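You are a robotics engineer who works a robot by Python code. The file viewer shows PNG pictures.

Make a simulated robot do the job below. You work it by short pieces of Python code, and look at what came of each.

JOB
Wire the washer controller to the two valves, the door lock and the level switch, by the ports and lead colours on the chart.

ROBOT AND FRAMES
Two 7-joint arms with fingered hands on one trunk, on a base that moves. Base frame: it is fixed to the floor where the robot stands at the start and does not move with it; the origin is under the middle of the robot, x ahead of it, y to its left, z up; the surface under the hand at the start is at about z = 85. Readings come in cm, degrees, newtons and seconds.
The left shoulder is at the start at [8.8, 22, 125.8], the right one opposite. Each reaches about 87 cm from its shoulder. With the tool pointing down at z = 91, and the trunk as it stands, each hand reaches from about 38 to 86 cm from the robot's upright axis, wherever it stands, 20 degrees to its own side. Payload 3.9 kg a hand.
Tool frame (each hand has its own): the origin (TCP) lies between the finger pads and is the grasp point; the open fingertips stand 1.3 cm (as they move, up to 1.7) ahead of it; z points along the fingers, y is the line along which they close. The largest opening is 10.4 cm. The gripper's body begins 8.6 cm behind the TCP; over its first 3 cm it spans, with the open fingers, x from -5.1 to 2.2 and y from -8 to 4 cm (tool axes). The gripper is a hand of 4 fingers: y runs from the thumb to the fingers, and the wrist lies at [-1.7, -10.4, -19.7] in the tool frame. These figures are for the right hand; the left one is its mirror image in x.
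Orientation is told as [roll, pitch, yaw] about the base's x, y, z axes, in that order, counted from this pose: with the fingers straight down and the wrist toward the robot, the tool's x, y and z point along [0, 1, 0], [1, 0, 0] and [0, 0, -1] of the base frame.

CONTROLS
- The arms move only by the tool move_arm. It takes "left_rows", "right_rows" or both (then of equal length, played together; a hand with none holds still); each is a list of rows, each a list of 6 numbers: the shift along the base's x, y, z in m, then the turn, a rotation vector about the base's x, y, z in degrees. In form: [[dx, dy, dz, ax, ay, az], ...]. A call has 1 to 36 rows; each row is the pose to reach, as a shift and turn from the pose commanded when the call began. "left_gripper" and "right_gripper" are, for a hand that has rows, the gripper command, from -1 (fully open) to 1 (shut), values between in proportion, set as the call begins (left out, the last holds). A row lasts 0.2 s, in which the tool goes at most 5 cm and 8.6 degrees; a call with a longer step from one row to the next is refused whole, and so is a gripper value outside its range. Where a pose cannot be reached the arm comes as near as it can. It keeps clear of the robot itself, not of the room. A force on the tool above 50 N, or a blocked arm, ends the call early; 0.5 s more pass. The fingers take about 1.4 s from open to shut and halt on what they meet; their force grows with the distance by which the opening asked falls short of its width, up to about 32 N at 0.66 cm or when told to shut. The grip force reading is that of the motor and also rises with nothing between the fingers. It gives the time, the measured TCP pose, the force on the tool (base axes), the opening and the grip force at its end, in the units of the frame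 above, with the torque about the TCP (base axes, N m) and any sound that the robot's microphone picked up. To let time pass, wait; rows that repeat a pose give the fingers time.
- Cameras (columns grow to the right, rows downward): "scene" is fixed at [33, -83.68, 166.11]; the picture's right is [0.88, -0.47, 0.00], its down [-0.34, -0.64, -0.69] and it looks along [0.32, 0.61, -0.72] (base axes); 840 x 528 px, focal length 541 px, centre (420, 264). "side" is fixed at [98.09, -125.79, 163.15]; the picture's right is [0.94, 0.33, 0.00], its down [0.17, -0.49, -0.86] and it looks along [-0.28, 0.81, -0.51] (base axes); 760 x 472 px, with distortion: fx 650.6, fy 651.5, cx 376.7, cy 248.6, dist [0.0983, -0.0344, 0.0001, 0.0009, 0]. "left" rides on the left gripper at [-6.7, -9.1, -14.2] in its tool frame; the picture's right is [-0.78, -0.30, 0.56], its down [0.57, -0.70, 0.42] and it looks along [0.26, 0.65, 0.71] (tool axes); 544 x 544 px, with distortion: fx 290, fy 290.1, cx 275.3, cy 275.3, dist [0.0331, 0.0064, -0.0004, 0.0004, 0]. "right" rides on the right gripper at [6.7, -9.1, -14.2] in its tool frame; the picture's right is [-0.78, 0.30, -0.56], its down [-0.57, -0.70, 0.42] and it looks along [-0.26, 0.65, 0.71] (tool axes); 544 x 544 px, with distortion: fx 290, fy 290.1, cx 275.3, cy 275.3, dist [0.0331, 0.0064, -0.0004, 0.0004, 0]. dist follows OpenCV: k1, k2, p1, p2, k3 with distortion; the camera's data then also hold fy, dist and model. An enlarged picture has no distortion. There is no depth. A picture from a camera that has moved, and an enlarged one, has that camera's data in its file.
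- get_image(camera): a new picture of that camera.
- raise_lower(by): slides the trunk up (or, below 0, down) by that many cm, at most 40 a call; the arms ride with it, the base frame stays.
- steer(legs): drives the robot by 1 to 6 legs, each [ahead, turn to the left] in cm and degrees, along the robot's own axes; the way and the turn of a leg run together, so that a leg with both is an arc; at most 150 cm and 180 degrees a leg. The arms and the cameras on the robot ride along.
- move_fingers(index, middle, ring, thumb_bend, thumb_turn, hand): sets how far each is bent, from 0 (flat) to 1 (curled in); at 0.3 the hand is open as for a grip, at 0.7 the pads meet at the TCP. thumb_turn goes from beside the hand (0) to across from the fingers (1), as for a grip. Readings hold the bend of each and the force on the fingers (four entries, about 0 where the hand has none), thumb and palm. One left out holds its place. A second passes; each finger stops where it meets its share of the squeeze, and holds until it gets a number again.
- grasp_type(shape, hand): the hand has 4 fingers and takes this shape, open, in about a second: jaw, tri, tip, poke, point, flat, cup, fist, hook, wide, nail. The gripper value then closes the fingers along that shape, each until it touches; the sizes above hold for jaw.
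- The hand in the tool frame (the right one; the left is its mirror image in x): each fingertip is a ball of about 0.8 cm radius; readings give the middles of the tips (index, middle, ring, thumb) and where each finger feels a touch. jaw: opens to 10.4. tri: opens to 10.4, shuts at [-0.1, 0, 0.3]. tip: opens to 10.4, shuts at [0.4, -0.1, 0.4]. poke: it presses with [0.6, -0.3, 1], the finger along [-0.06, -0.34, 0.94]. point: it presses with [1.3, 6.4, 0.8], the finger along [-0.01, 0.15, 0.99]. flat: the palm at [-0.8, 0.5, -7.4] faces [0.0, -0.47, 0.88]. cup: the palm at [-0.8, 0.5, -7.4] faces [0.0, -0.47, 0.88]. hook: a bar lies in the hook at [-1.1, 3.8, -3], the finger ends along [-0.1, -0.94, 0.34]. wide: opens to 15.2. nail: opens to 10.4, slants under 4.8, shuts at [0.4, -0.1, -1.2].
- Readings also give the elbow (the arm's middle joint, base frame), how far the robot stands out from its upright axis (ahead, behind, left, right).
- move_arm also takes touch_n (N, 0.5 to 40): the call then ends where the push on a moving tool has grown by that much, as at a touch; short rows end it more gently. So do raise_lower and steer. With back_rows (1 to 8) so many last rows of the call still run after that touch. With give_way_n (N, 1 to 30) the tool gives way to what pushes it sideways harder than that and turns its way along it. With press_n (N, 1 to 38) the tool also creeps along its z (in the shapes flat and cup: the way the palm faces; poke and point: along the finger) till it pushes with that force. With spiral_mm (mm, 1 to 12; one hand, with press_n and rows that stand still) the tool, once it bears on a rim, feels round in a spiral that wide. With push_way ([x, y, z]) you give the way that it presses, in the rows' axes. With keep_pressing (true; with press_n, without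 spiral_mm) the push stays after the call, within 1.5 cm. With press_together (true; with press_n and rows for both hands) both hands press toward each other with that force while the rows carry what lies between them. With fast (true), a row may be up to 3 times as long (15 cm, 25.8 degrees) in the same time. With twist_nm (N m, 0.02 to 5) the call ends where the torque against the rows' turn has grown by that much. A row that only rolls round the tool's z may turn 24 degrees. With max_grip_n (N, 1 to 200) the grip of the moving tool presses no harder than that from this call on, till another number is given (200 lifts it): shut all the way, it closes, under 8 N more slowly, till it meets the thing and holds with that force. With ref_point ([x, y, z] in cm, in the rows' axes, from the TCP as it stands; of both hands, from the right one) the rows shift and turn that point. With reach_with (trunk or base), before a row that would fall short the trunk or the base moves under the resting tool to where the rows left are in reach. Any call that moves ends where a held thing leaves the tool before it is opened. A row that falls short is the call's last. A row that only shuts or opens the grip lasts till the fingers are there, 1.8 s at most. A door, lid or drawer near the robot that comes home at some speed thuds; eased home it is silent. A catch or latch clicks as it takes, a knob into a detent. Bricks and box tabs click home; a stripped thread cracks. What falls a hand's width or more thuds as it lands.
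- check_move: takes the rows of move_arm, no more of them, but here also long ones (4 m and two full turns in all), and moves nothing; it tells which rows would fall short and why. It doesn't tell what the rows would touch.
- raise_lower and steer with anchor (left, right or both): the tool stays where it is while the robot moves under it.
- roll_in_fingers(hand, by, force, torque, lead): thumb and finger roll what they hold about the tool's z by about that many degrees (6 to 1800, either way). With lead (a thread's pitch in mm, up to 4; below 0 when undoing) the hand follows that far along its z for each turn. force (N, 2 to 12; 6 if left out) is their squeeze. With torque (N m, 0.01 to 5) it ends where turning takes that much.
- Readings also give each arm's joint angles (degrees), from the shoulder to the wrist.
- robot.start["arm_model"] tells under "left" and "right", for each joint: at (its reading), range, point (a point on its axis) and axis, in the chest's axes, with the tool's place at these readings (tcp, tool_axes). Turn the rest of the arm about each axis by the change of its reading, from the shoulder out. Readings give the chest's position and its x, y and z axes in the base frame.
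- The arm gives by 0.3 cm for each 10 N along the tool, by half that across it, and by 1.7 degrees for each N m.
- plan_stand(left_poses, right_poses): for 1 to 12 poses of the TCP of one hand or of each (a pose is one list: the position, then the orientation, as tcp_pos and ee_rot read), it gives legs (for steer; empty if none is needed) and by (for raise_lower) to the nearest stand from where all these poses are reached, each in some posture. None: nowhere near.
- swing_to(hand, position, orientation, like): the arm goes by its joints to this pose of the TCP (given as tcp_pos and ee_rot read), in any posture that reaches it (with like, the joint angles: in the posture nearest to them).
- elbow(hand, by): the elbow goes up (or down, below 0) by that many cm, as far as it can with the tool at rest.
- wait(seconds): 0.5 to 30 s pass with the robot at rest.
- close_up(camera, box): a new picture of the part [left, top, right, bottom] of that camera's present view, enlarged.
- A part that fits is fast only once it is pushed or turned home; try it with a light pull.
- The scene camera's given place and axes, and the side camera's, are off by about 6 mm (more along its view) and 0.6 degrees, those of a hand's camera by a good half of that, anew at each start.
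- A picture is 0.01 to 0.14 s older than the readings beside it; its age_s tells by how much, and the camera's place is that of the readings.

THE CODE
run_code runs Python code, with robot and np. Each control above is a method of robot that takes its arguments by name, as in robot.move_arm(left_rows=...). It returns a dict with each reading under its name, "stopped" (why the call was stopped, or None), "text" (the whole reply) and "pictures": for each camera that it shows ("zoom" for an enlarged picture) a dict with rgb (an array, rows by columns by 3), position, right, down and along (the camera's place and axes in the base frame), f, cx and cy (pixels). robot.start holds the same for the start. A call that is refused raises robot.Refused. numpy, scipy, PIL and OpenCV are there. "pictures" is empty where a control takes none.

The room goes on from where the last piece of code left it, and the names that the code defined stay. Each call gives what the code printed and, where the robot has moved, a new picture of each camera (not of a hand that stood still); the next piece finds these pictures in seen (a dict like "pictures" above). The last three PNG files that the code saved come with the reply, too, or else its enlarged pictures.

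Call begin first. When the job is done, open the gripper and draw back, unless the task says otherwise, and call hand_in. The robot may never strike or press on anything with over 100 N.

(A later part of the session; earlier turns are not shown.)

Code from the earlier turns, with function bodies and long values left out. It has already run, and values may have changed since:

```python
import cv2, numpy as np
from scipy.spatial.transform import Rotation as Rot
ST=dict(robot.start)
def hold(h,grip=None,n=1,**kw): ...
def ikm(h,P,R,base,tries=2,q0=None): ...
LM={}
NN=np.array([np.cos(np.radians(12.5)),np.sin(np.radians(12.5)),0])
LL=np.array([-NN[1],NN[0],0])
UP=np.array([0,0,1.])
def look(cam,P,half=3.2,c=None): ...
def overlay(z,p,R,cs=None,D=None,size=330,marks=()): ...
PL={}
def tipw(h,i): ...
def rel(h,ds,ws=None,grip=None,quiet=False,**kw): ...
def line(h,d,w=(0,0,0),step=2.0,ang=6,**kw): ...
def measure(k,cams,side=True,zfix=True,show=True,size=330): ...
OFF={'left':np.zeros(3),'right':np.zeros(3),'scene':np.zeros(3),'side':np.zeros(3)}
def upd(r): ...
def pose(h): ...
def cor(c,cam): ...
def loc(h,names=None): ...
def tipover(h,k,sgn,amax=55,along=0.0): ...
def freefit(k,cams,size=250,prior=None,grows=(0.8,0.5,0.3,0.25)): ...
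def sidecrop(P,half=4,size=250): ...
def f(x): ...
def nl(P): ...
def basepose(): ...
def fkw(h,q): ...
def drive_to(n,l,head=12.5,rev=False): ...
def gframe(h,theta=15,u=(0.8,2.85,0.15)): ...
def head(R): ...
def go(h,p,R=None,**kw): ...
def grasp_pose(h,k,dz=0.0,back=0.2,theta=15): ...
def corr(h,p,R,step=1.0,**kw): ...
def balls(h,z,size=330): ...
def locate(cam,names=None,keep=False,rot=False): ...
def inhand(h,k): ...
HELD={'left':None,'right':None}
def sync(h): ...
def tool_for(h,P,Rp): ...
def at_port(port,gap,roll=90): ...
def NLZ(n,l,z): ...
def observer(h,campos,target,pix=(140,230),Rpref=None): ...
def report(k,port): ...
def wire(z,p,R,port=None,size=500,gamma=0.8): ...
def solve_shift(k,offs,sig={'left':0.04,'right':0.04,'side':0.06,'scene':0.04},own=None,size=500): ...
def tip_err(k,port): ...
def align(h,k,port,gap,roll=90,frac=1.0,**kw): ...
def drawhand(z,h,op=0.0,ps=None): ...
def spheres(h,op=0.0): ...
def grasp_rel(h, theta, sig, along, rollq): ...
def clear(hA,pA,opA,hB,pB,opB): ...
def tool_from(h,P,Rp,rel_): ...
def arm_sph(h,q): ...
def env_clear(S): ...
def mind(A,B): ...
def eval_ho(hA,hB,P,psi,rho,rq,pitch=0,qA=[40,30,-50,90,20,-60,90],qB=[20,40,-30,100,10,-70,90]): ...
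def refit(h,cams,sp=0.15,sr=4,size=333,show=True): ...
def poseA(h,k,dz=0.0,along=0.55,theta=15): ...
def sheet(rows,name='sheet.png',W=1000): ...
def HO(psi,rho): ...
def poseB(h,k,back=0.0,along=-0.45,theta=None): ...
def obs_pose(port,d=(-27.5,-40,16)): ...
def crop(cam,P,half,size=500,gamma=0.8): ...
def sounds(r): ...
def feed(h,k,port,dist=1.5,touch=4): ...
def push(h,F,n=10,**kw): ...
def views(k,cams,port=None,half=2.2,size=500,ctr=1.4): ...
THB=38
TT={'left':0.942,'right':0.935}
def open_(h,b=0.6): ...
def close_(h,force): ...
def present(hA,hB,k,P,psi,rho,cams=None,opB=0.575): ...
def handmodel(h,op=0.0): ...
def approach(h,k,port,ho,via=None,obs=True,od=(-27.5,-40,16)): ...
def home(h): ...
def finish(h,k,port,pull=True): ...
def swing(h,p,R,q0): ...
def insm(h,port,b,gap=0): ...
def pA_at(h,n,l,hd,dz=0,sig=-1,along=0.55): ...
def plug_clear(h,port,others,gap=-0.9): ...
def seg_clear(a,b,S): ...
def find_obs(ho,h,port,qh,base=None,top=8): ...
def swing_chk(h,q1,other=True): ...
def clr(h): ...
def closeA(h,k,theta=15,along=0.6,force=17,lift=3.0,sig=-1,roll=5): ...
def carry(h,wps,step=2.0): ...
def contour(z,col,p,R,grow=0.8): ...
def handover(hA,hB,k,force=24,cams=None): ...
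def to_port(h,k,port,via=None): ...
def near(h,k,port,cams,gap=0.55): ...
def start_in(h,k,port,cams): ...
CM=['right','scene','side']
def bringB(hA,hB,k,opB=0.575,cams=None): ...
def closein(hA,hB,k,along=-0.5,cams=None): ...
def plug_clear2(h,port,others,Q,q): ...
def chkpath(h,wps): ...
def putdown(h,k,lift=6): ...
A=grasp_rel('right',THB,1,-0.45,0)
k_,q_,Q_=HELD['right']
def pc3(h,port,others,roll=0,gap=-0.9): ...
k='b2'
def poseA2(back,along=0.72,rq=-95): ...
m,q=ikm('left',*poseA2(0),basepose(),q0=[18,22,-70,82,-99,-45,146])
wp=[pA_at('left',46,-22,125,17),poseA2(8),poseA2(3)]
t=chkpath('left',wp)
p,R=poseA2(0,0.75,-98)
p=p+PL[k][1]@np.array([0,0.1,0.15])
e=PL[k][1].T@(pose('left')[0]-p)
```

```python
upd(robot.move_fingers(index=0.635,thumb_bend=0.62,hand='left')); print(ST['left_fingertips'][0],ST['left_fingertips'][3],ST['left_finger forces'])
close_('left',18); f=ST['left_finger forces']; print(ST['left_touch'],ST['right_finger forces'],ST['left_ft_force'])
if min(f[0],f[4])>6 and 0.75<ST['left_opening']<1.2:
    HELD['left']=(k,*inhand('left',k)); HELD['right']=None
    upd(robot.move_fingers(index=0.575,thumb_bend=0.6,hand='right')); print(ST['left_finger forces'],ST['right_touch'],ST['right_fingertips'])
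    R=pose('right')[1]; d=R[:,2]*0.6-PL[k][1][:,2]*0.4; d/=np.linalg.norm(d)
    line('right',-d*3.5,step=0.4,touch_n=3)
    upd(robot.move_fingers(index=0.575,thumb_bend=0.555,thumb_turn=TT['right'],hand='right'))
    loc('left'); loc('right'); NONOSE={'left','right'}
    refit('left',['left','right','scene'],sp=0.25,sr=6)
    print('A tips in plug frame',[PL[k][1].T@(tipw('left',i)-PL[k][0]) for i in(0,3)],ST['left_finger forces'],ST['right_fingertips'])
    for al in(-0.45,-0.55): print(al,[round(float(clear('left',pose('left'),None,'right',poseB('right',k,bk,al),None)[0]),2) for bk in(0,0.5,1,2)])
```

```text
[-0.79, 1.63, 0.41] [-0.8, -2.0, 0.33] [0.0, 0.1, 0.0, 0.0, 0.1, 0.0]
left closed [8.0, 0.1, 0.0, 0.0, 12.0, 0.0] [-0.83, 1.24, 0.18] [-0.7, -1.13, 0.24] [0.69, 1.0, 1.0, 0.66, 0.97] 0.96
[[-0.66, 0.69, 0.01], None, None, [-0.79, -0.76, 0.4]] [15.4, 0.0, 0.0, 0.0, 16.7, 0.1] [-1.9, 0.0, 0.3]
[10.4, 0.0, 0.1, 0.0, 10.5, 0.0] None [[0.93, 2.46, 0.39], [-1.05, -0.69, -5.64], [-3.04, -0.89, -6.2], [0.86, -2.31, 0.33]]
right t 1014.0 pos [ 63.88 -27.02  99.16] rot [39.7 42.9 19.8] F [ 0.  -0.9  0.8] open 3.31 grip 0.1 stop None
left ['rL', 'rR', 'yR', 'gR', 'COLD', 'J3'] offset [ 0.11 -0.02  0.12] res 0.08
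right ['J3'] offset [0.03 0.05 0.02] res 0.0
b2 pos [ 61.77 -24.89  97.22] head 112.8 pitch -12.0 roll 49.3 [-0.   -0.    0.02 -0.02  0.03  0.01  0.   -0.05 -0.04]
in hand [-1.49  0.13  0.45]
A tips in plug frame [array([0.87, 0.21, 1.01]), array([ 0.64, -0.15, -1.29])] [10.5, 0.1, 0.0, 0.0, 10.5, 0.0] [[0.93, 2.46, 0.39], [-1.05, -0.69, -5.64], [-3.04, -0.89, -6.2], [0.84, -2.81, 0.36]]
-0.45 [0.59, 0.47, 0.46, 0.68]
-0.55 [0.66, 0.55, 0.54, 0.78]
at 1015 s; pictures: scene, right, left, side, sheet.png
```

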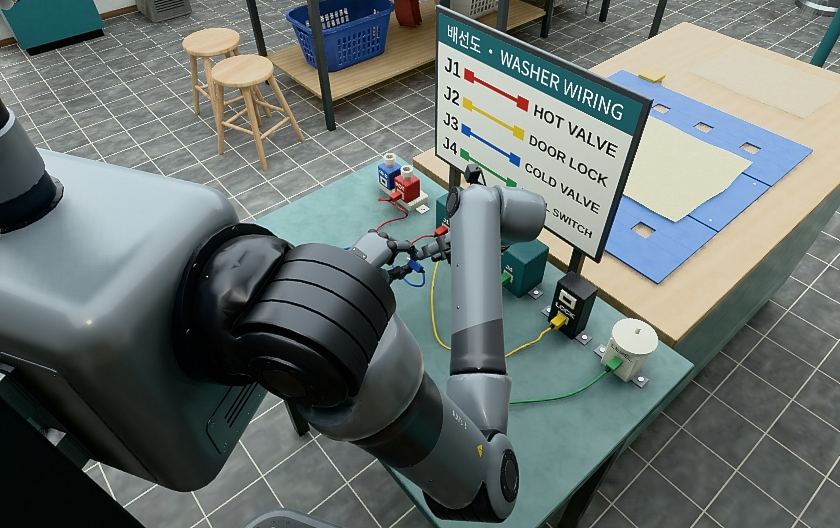

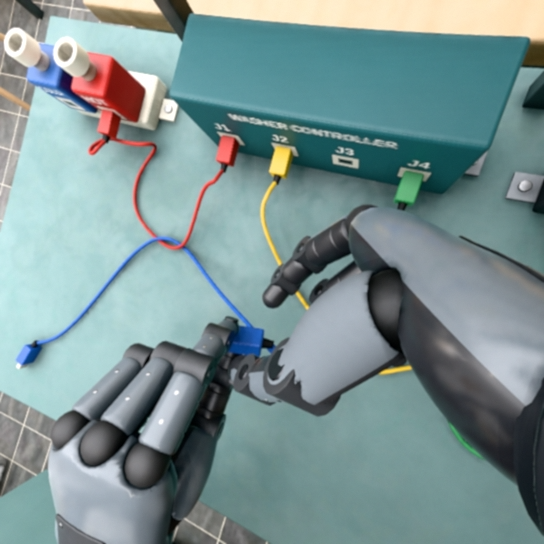

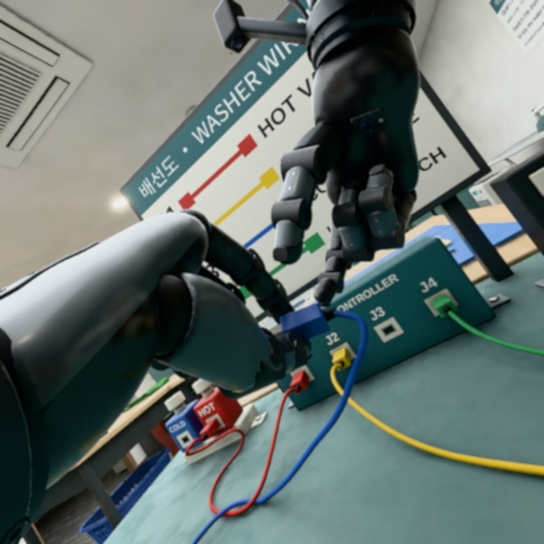

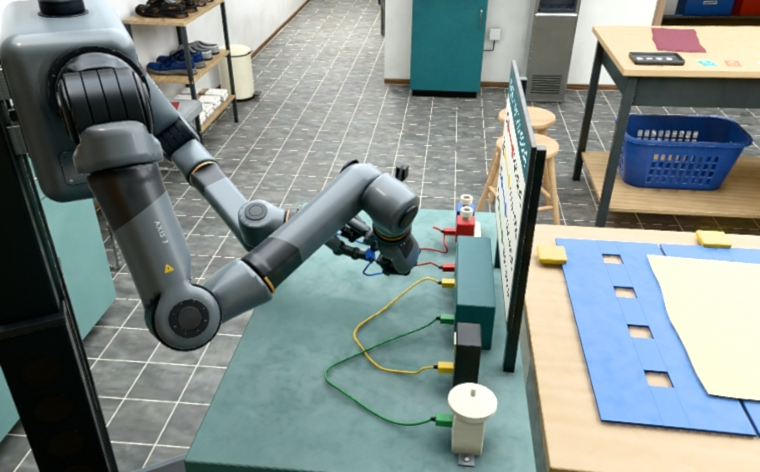

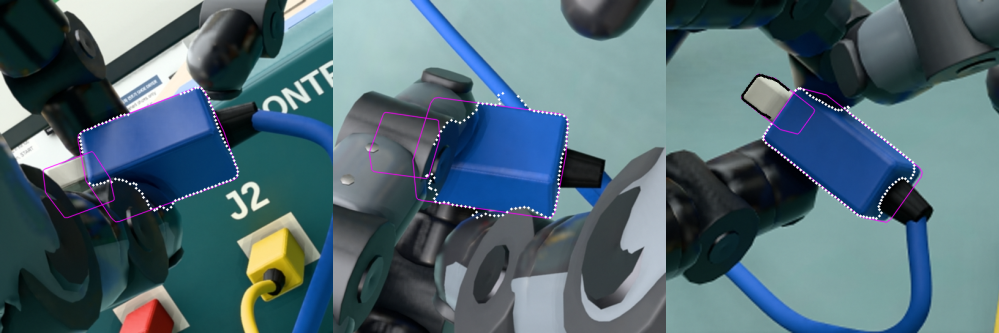

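```python
p,R=poseB('right',k,3.0,-0.55); corr('right',p,R,step=0.5,touch_n=3); loc('right')
e=closein('left','right',k,-0.55)
if e is not None:
    line('right',PL[k][1]@(-e+np.array([0,-0.3,0])),touch_n=3); loc('right')
    p,R=poseB('right',k,0,-0.55); print('now',PL[k][1].T@(pose('right')[0]-p))
    sheet([[overlay(balls('right',look(c,PL[k][0],4)),*PL[k],size=333) for c in('left','right','scene')]])
```

```text
right t 1016.0 pos [ 64.69 -26.85  98.21] rot [53.2 45.9 32.8] F [ 0.9  0.2 -0.5] open 3.92 grip 0.1 stop None
right ['J3'] offset [-0.14  0.05 -0.01] res 0.0
[(0.66, 1, 11), (0.55, 1, 11), (0.55, 1, 11), (0.77, 1, 11)]
right t 1018.4 pos [ 62.26 -26.01  96.7 ] rot [53.  46.  32.1] F [ 0.   0.2 -0.5] open 3.92 grip 0.1 stop None
None [10.5, 0.0, 0.0, 0.0, 10.5, 0.0]
left ['rL', 'rR', 'yR', 'bR', 'COLD', 'J3'] offset [ 0.11 -0.03  0.12] res 0.07
right ['J3'] offset [-0.07  0.02 -0.02] res 0.0
err in plug frame [ 0.09 -0.    0.02] [0.14 0.08 0.25]
right t 1018.9 pos [ 62.44 -26.07  96.44] rot [53.  46.  32.1] F [0.6 0.1 0.7] open 3.92 grip 0.0 stop None
right ['J3'] offset [-0.19  0.02 -0.04] res 0.0
now [-0.04 -0.22 -0.11]
at 1019 s; pictures: scene, right, side, sheet.png
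```

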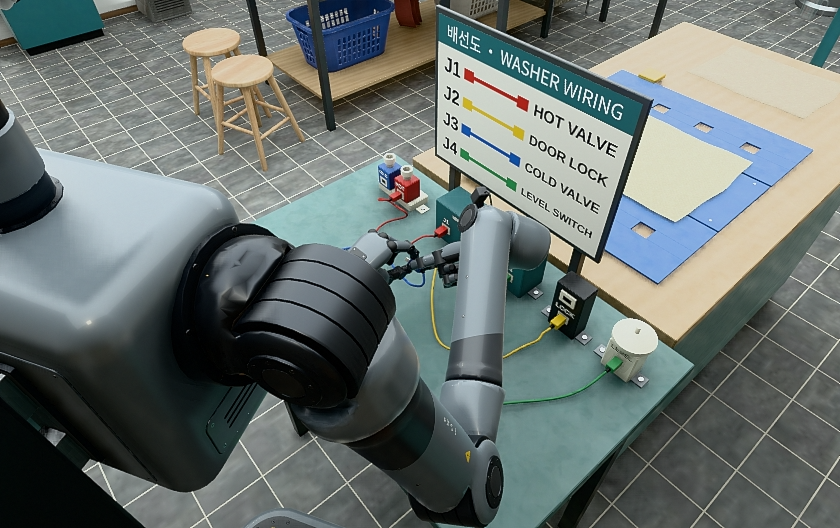

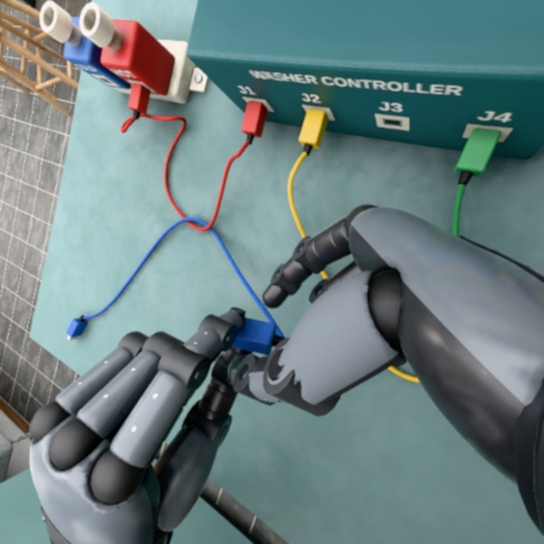

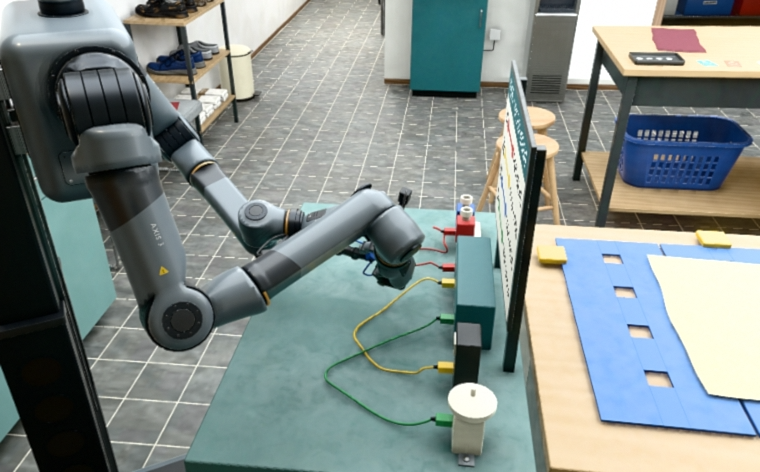

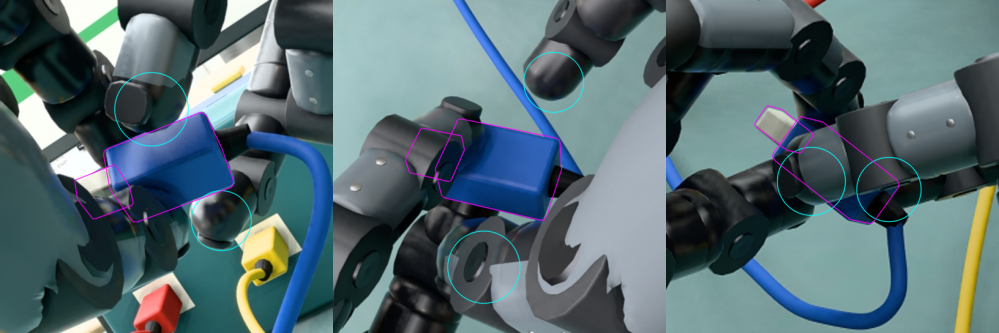

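```python
NONOSE={'left'}
ok=handover('left','right','b2',cams=['right','left','scene']); print(ok)
if ok:
    A=grasp_rel('right',THB,1,-0.45,0); k_,q_,Q_=HELD['right']
    print('dev in plug frame',np.degrees(Rot.from_matrix(A[1]@Q_).as_rotvec())); print(pc3('right','J3',['J2','J4']))
    b=basepose()
    for dh in(0,8,14):
        bb=b.copy(); bb[2]+=dh
        p,R=tool_for('right',*at_port('J3',-0.9,0)); m,qh=ikm('right',p,R,bb,q0=[22,-7,-18,57,-50,-93,158]); print(dh,round(m),qh.round(0))
```

```text
[0.75, 1.85, 0.37] [0.95, -2.24, 0.28] [0.0, 0.0, 0.1, 0.1, 0.0, 0.0]
right closed [12.1, 0.0, 0.0, 0.0, 16.3, 0.0] [0.81, 1.39, 0.28] [0.78, -1.28, 0.36] [0.66, 1.0, 1.0, 0.66, 0.96] 1.2
[-2.1, -1.9, 3.9] | A [9.7, 0.0, 0.0, 0.0, 9.8, 0.1]
right [13.7, 0.0, 0.0, 0.0, 13.7, 0.0] 2.63 None
left t 1026.0 pos [ 55.67 -21.11 101.33] rot [ -2.9 -50.3  18.6] F [-0.2 -0.2 -0.3] open 2.57 grip 0.0 stop None
right [13.7, 0.0, 0.0, 0.0, 13.7, 0.0] [0.74, 1.49, 0.31] [0.82, -1.05, 0.18]
left ['rL', 'rR', 'yL', 'yR', 'bR', 'gR', 'COLD'] offset [ 0.02 -0.01 -0.09] res 0.07
right ['J3'] offset [-0.01 -0.05 -0.02] res 0.0
b2 pos [ 62.21 -24.68  96.67] head 117.1 pitch -17.0 roll 51.3 [ 0.   -0.01 -0.    0.01 -0.01  0.   -0.01 -0.   -0.01]
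in hand [1.27 0.21 0.74]
tips in plug frame [array([-0.87, -1.16,  0.13]), array([-0.51,  1.36,  0.02])]
True
dev in plug frame [3.25 0.25 6.53]
{'J2': (0.96, 10, 1.16, 9), 'J4': (2.54, 1, 2.98, 0)}
0 4 [ 34. -13.  -2.  37. -58. -97. 168.]
8 9 [ 26. -10.   5.  50. -62. -97. 163.]
14 12 [ 21.  -9.  10.  58. -63. -97. 160.]
at 1026 s; pictures: scene, right, left, side, sheet.png
```

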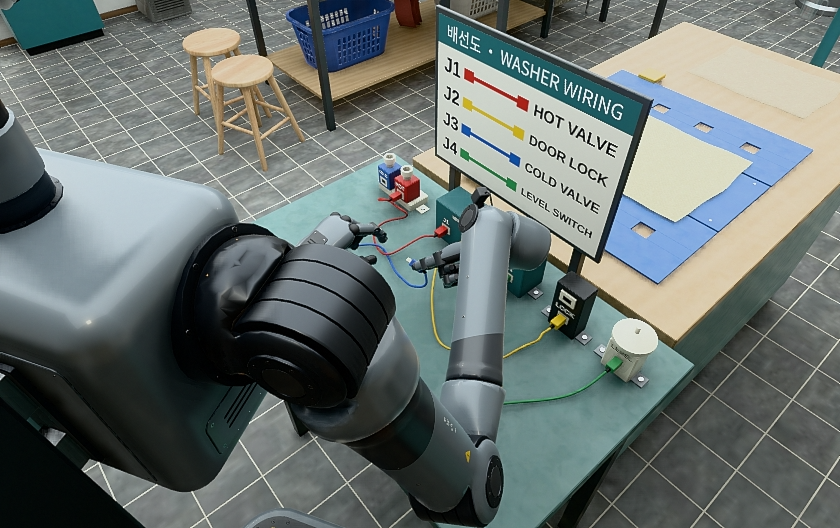

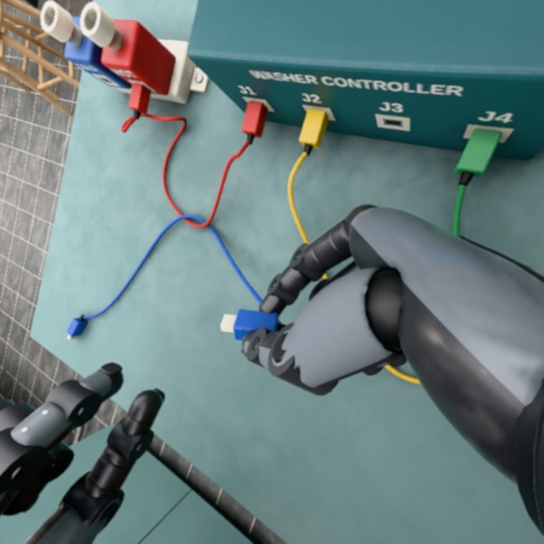

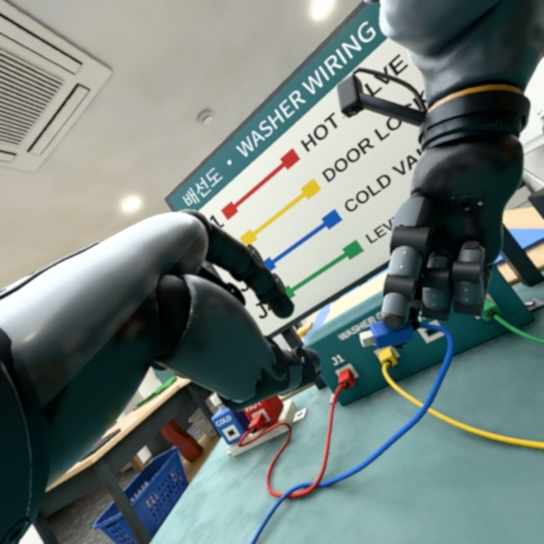

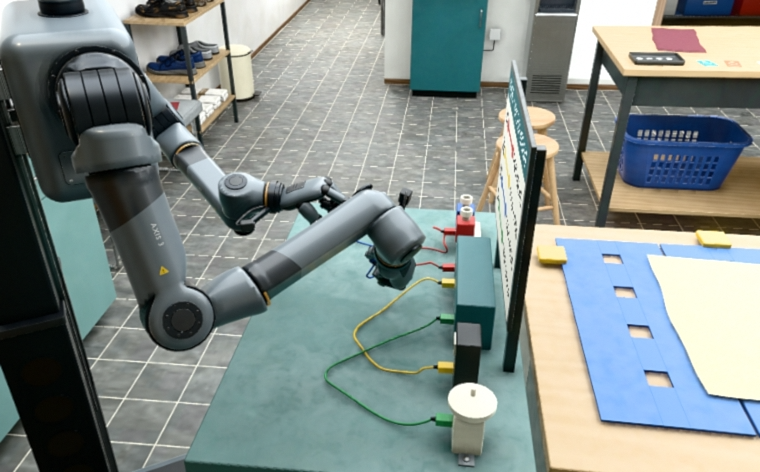

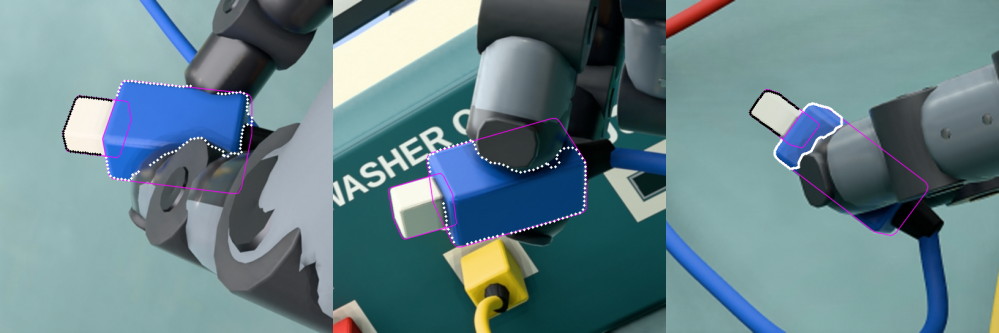

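```python
NONOSE=set()
wp=[pA_at('left',46,-22,125,17),pA_at('left',44,-6,160,18)]
t=chkpath('left',wp); print(t)
if t.startswith('every'):
    for w in wp: go('left',*w,step=2.5); clr('left')
    carry('right',[(55,-42,97,90,45)])
    r=upd(robot.steer(legs=[[0,15]])); print(r['stopped'],basepose()); sync('right'); clr('right')
    if to_port('right','b2','J3',[(58,-37,95,60,25)]):
        loc('right'); print(locate('scene',['J3']))
        refit('right',['right','scene','side'],size=333,show=False,sr=3,sp=0.2); report('b2','J3'); print(ST['right_finger forces'])
        sheet([views('b2',['right','scene','side'],'J3',size=500,half=2.6,ctr=2.2)])
```

```text
every row is in reach
left t 1027.9 pos [ 48.81 -10.38 103.15] rot [-14.7  -3.4  35.8] F [ 0.4  0.3 -0.6] open 2.61 grip 0.2 stop None
   q [32.5, 56.1, -61.8, 130.1, 17.7, -62.5, 80.8]
   env [17.2 24.9 24.  41.8 50.7 29.2] arm 18.2
left t 1029.9 pos [ 42.96   4.51 104.22] rot [-15.1  -2.9  71.1] F [ 0.5 -0.4 -0.2] open 2.61 grip 0.0 stop None
   q [25.0, 63.2, -49.3, 126.4, 16.7, -74.0, 100.3]
   env [18.1 33.8 27.2 53.8 62.  36.1] arm 32.0
right t 1032.3 pos [ 62.5  -30.52  97.16] rot [ 30.9  38.9 -11. ] F [ 0.2 -0.1 -0.3] open 1.19 grip 14.3 stop None
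   q [-12.6, 20.8, -10.7, 129.1, 23.9, -87.5, 93.8]
   env [10.2 12.2 30.2 13.1 19.  18.5] arm 31.0
None [ 16.42 -47.14  58.64 133.85]
   env [10.2 14.2 21.4 22.  29.5 20.4] arm 31.0
right t 1037.9 pos [ 63.64 -24.52  94.79] rot [ 34.9  19.  -38.7] F [-0.1  0.3 -0.4] open 1.15 grip 14.1 stop None
   q [-21.2, 12.6, -20.4, 123.7, -26.3, -83.4, 131.8]
   env [ 8.6 11.7 24.  17.5 25.3 19.1] arm 31.0
every row is in reach
right t 1040.9 pos [ 68.88 -24.93  91.91] rot [ 38.2  -5.7 -86.3] F [-0.7  0.5 -0.1] open 1.15 grip 13.8 stop None
   q [8.9, -0.8, -13.8, 78.0, -47.5, -115.5, 162.4]
   env [ 6.1  7.8 17.5 16.3 25.3 15.3] arm 24.3
right t 1043.3 pos [ 72.65 -24.02  88.73] rot [ 38.8  -5.9 -85.9] F [ 0.2 -0.2  0.2] open 1.15 grip 14.0 stop None
   q [13.8, 1.1, -11.0, 67.0, -44.5, -108.8, 166.0]
   env [ 3.   4.  13.7 14.2 24.1 11.5] arm 28.3
right ['J3'] offset [-0.08 -0.11  0.01] res 0.0
scene ['J3'] offset [-0.01 -0.01 -0.01] res 0.0
[-0.01 -0.01 -0.01 -0.    0.   -0.  ]
b2 pos [ 73.94 -23.93  88.91] head 11.5 pitch 1.8 roll -0.7 [ 0.    0.   -0.   -0.01  0.   -0.    0.   -0.01 -0.01]
in hand [ 1.19 -0.09  0.73]
tip rel port n,l,z [-2.35  0.13 -0.19] yaw err -1.1 pitch 1.8 roll -0.7
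[13.9, 0.0, 0.1, 0.0, 13.9, 0.1]
at 1043 s; pictures: scene, right, left, side, sheet.png
```

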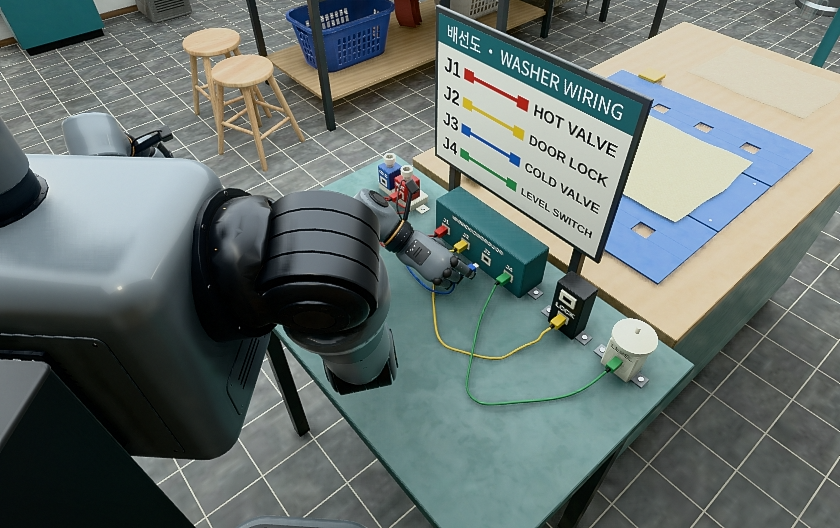

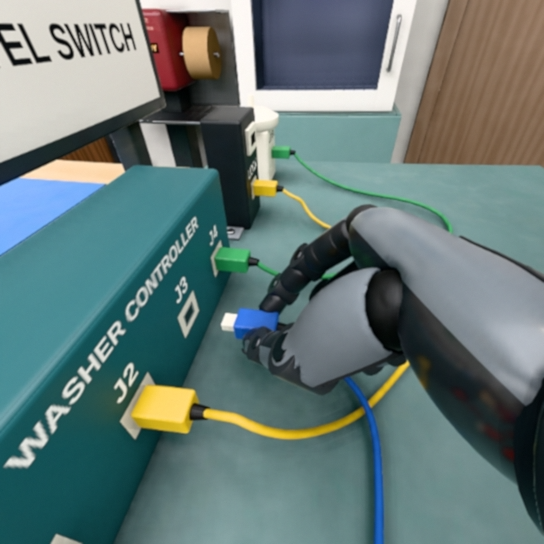

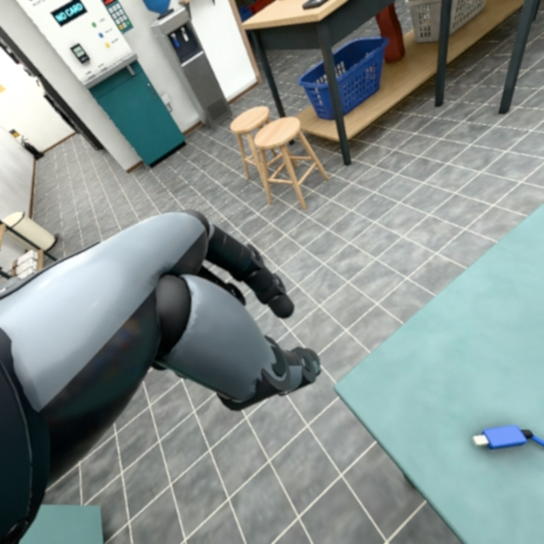

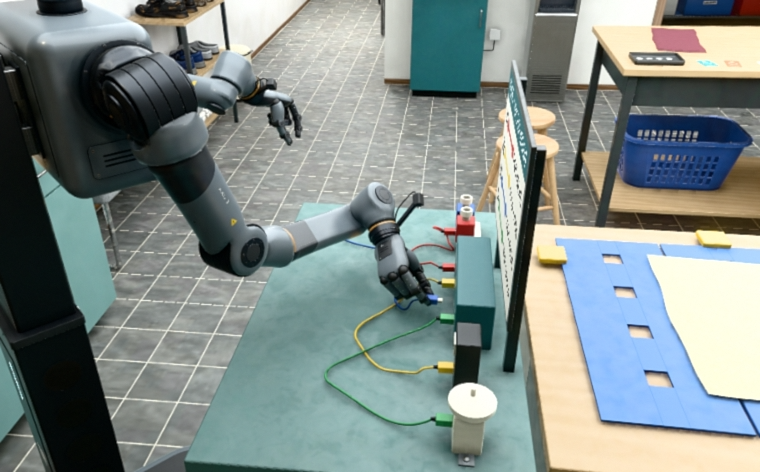

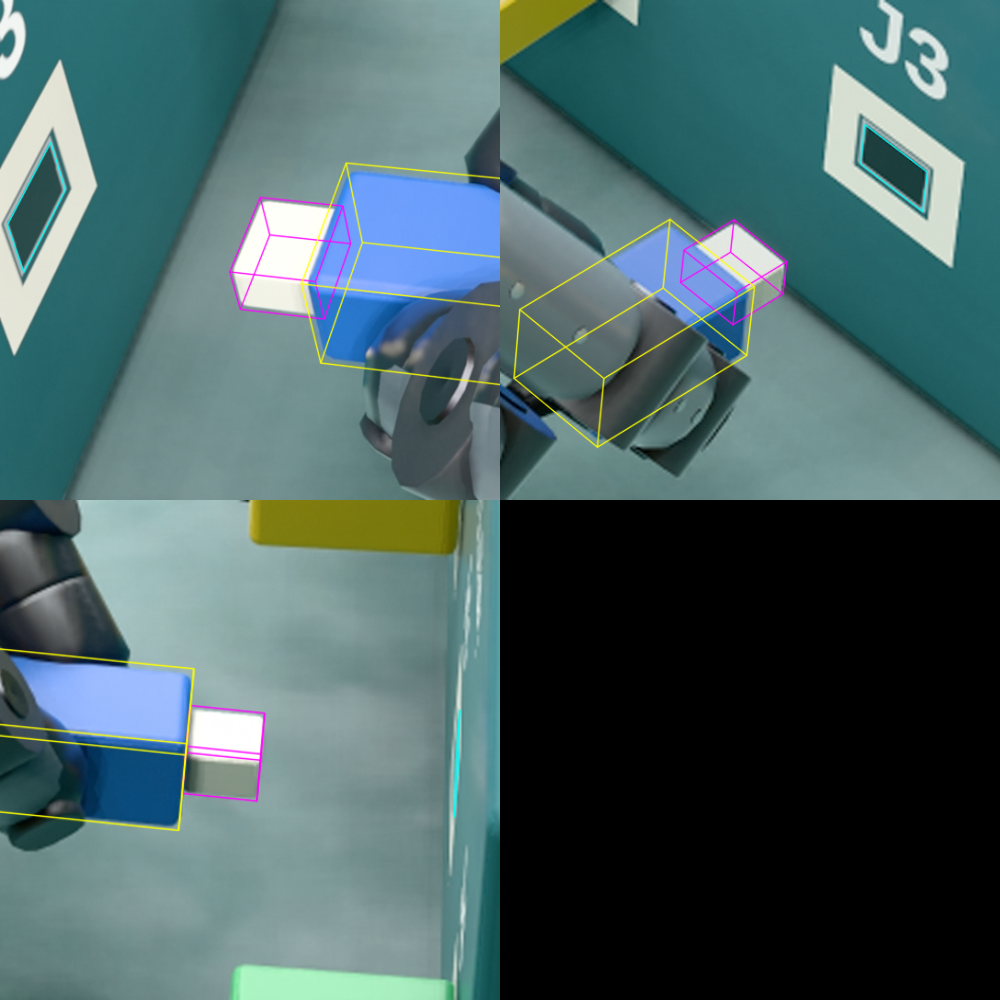

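```python
near('right','b2','J3',CM); print(ST['right_joint angles'])
```

```text
right t 1044.6 pos [ 74.34 -23.72  88.87] rot [ 40.7  -4.9 -85. ] F [ 1.2 -0.2 -0.2] open 1.15 grip 14.0 stop None
right ['J3'] offset [-0.06 -0.02 -0.02] res 0.0
[14.6, 2.6, -10.6, 65.7, -44.4, -106.1, 166.7]
at 1045 s; pictures: scene, right, side, sheet.png
```

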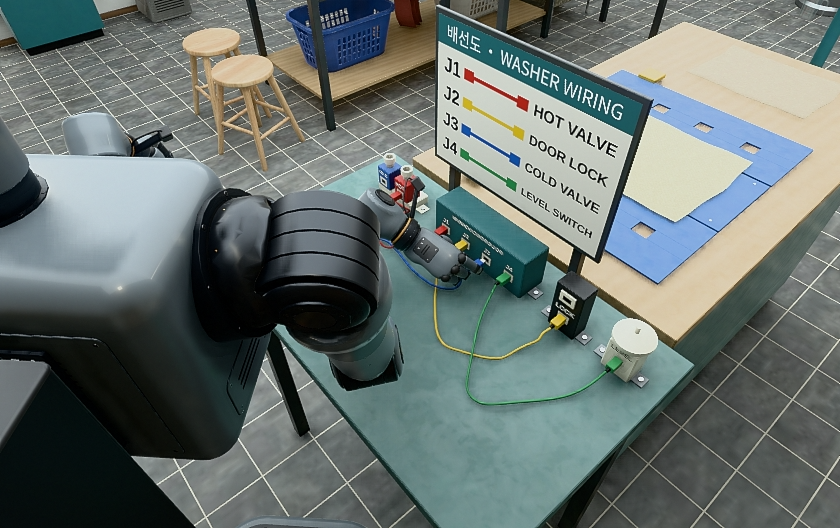

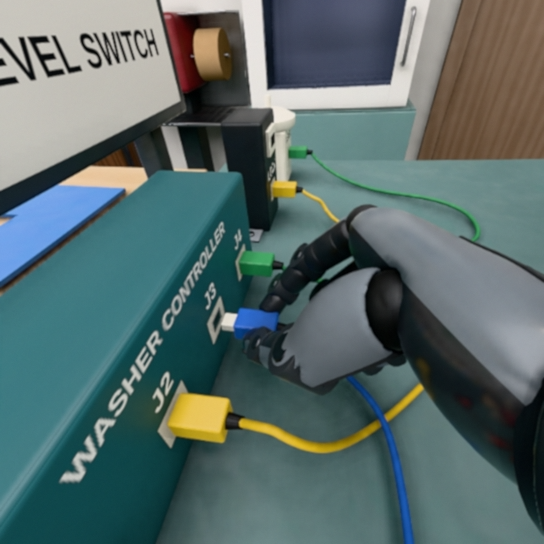

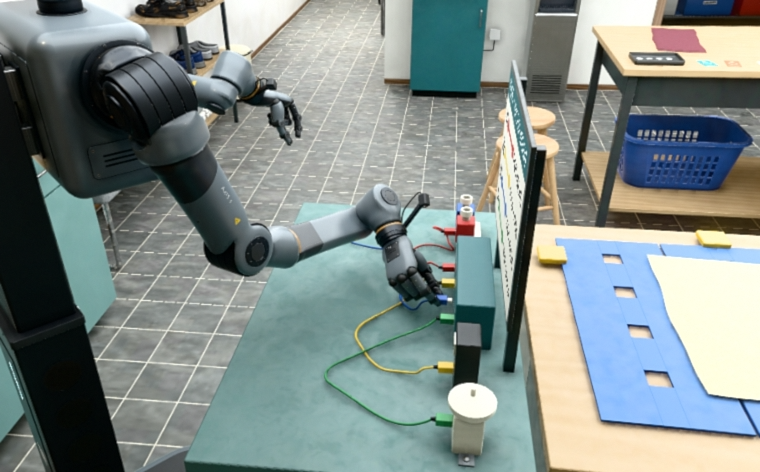

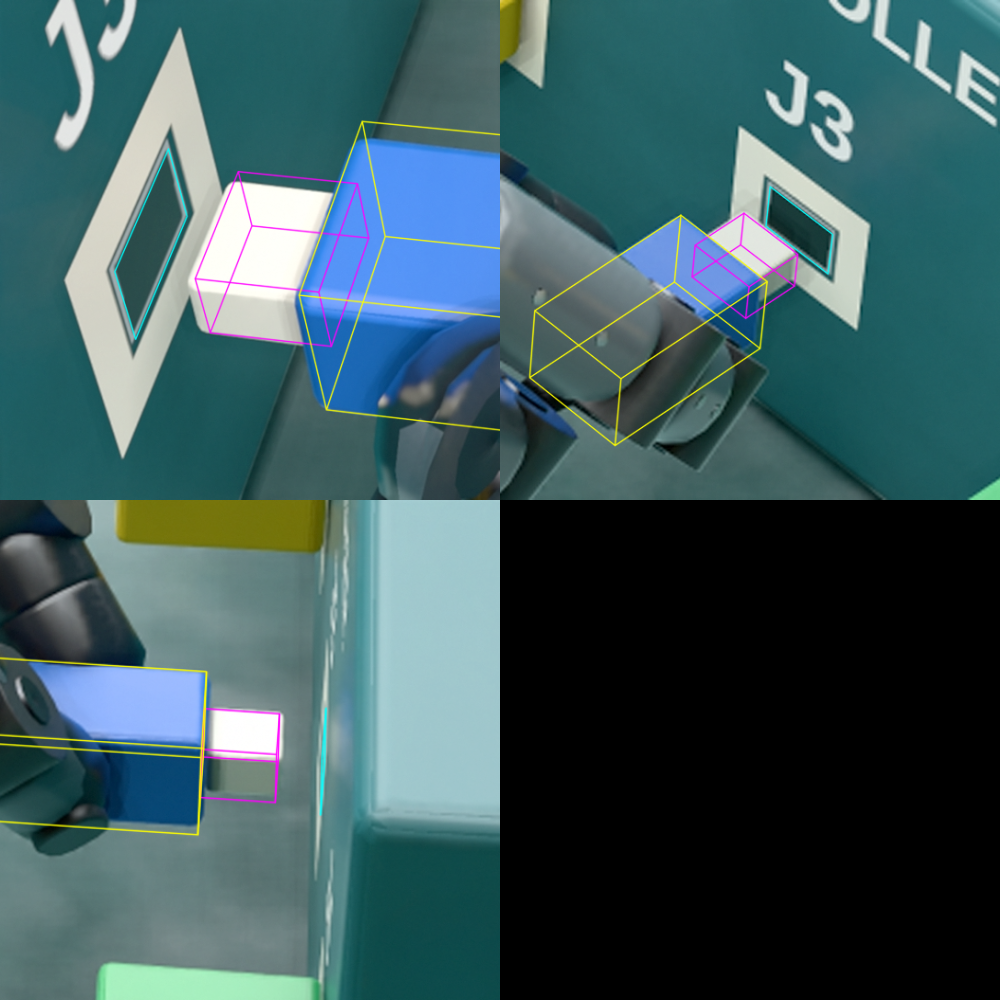

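```python
solve_shift('b2',{'right':(-8,5),'scene':(1,-1),'side':(4,-2)})
start_in('right','b2','J3',CM); print(ST['right_joint angles'],ST['right_touch'])
```

```text
shift n,l,z [ 0.05  0.03 -0.02] res [ 0.12 -0.05 -0.09 -0.32  0.    0.42]
right t 1048.9 pos [ 75.13 -23.63  88.99] rot [ 40.6  -4.7 -85. ] F [-0.9  1.  -0.9] open 1.15 grip 14.5 stop stopped in row 16 (right hand): the force on the tool changed by as much as was asked; the commanded pose now lies on the row's line, as far along as the tool got
moved [ 0.82 -0.07  0.07] gap was 0.5 [14.1, 0.1, 0.0, 0.0, 14.1, 0.0] []
push 8 moved [ 0.22 -0.02  0.04] F [-5.4   0.05  0.27] [14.6, 0.1, 0.1, 0.1, 14.6, 0.1] None []
right no landmarks
[16.0, 3.2, -9.7, 64.0, -43.8, -105.3, 166.4] [[0.85, 1.16, 0.25], None, None, [0.79, -0.4, 0.3]]
at 1051 s; pictures: scene, right, side, sheet.png
```

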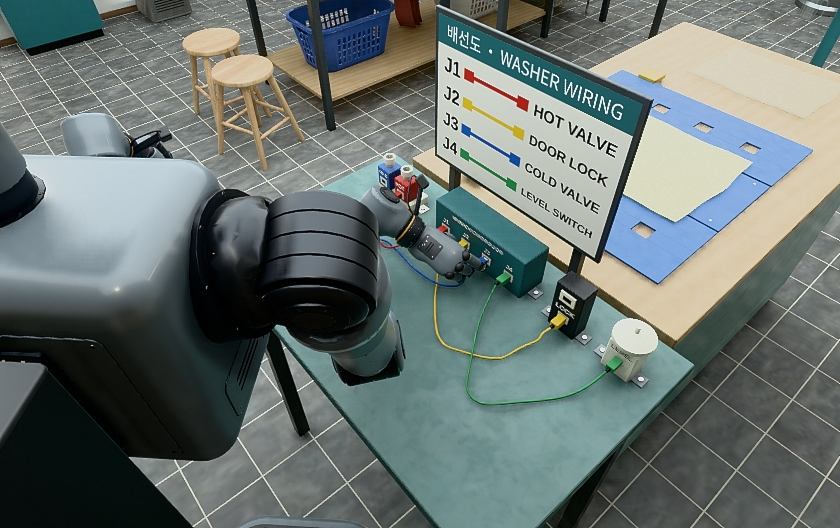

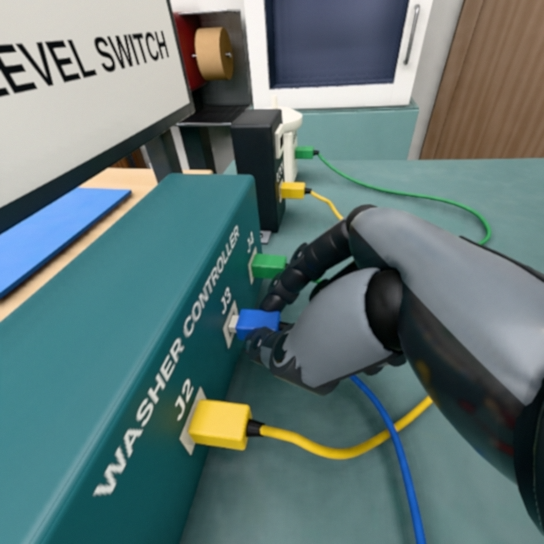

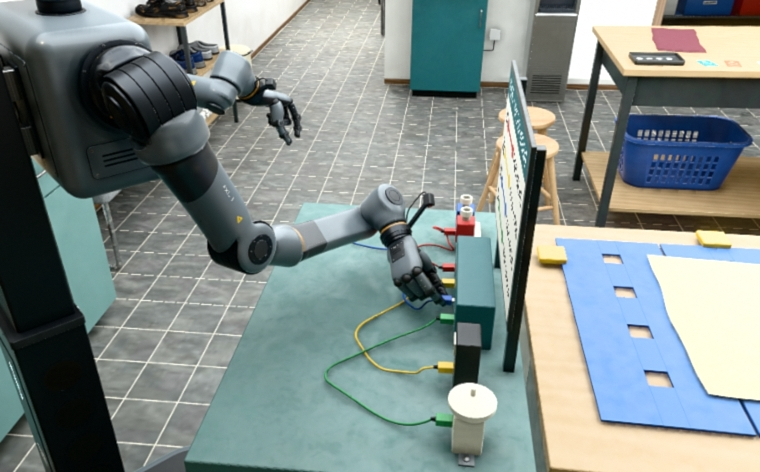

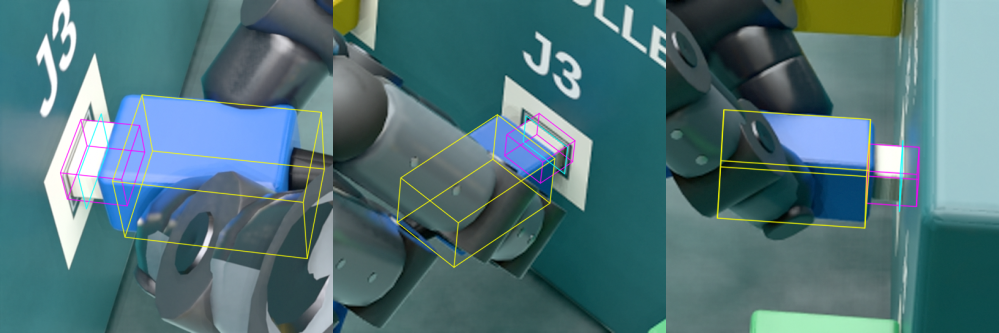

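```python
ok=home('right'); print(ok, ST['right_touch'],ST['right_joint angles'])
PL['b2']=at_port('J3',-0.9,0)
sheet([views('b2',CM,'J3',size=333,half=2.4,ctr=0.5)])
```

```text
push 12 moved [0.23 0.09 0.  ] F [-10.05   0.06   0.74] [14.9, 0.0, 0.0, 0.0, 15.6, 0.0] None []
push 16 moved [ 0.77  0.07 -0.06] F [-12.81   0.94   0.78] [14.9, 0.0, 0.0, 0.1, 16.7, 0.0] None ['heard: snap']
push 14 moved [0.03 0.02 0.03] F [-14.41   1.49  -0.15] [14.8, 0.0, 0.1, 0.0, 16.6, 0.1] None []
True [[0.77, 1.24, 0.25], None, None, [0.59, -0.41, 0.11]] [17.5, 3.7, -9.1, 62.1, -43.2, -104.6, 166.3]
at 1058 s; pictures: scene, right, side, sheet.png
```

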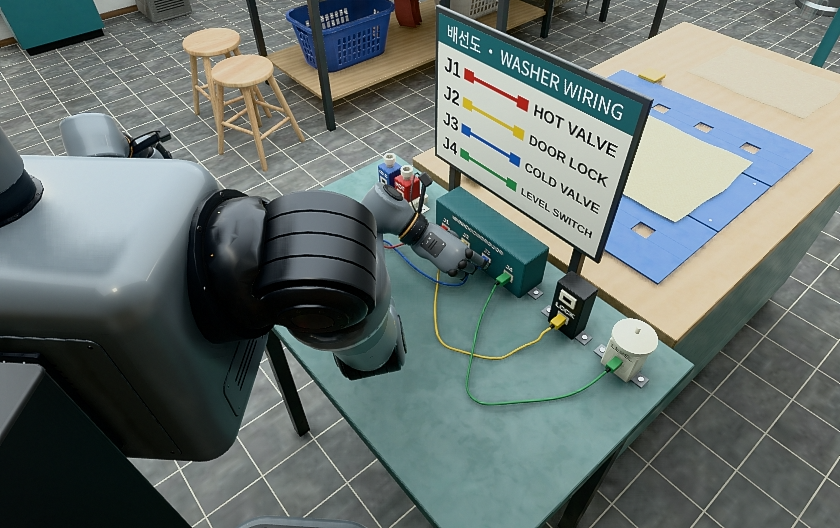

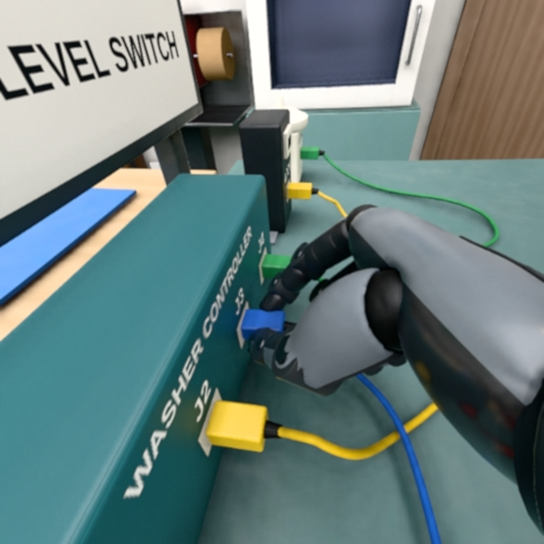

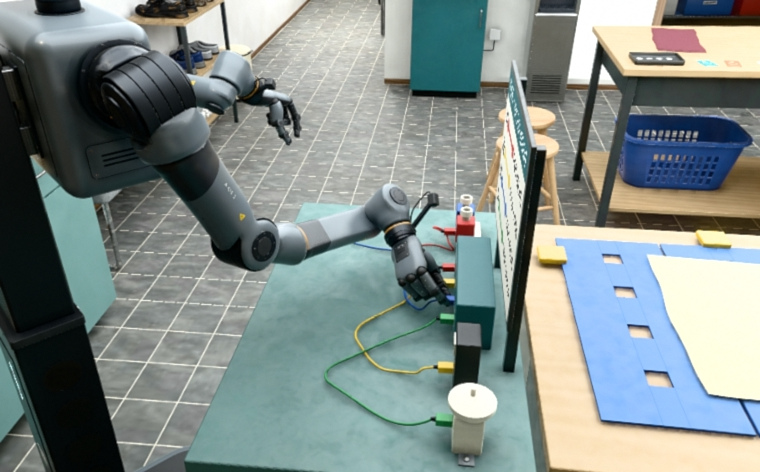

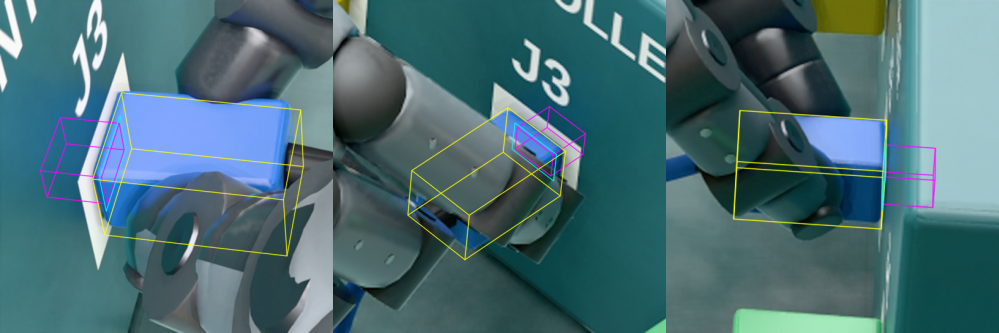

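```python
def finish2(h,k,port):
    p0=pose(h)[0]-OFF[h]; r=hold(h,n=7,press_n=2.5,push_way=[float(-x) for x in NN]); print('pull moved',nl(pose(h)[0]-OFF[h]-p0),'F',nl(np.array(ST[h+'_ft_force'])),sounds(r))
    r=hold(h,n=4,press_n=1.5,push_way=[float(x) for x in NN]); print('F',nl(np.array(ST[h+'_ft_force'])),sounds(r))
    b=ST[h+'_bend']; r=upd(robot.move_fingers(index=min(b[0]-0.06,0.59),thumb_bend=min(b[3]-0.05,0.615),hand=h)); print(ST[h+'_opening'],ST[h+'_touch'],sounds(r)); HELD[h]=None
    r=line(h,UP*2.4-NN*1.0,step=0.4,touch_n=4); print(sounds(r))
    s=1 if h=='right' else -1
    if not r['stopped']: r=line(h,UP*6-NN*4,[0,0,s*20],step=1,touch_n=4); print(sounds(r))
    PL[k]=at_port(port,-0.9,0)
finish2('right','b2','J3'); clr('right'); loc('right')
sheet([views('b2',CM,'J3',size=333,half=2.6,ctr=0.5)])
```

```text
pull moved [-0.36 -0.08 -0.07] F [3.77 2.24 0.2 ] []
F [-1.61  1.07 -1.  ] []
3.06 None []
right t 1063.5 pos [ 75.04 -23.54  91.21] rot [ 40.6  -4.8 -85. ] F [ 0.1 -0.3 -0.1] open 3.23 grip 0.1 stop None
[]
right t 1066.8 pos [ 71.21 -24.47  97.25] rot [ 40.6  -4.8 -64.8] F [ 0.2  0.3 -0.2] open 3.23 grip 0.0 stop None
[]
   env [11.6  6.  21.  14.1 23.8 12.8] arm 24.8
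right ['gR'] offset [0.01 0.01 0.02] res 0.0
at 1067 s; pictures: scene, right, side, sheet.png
```

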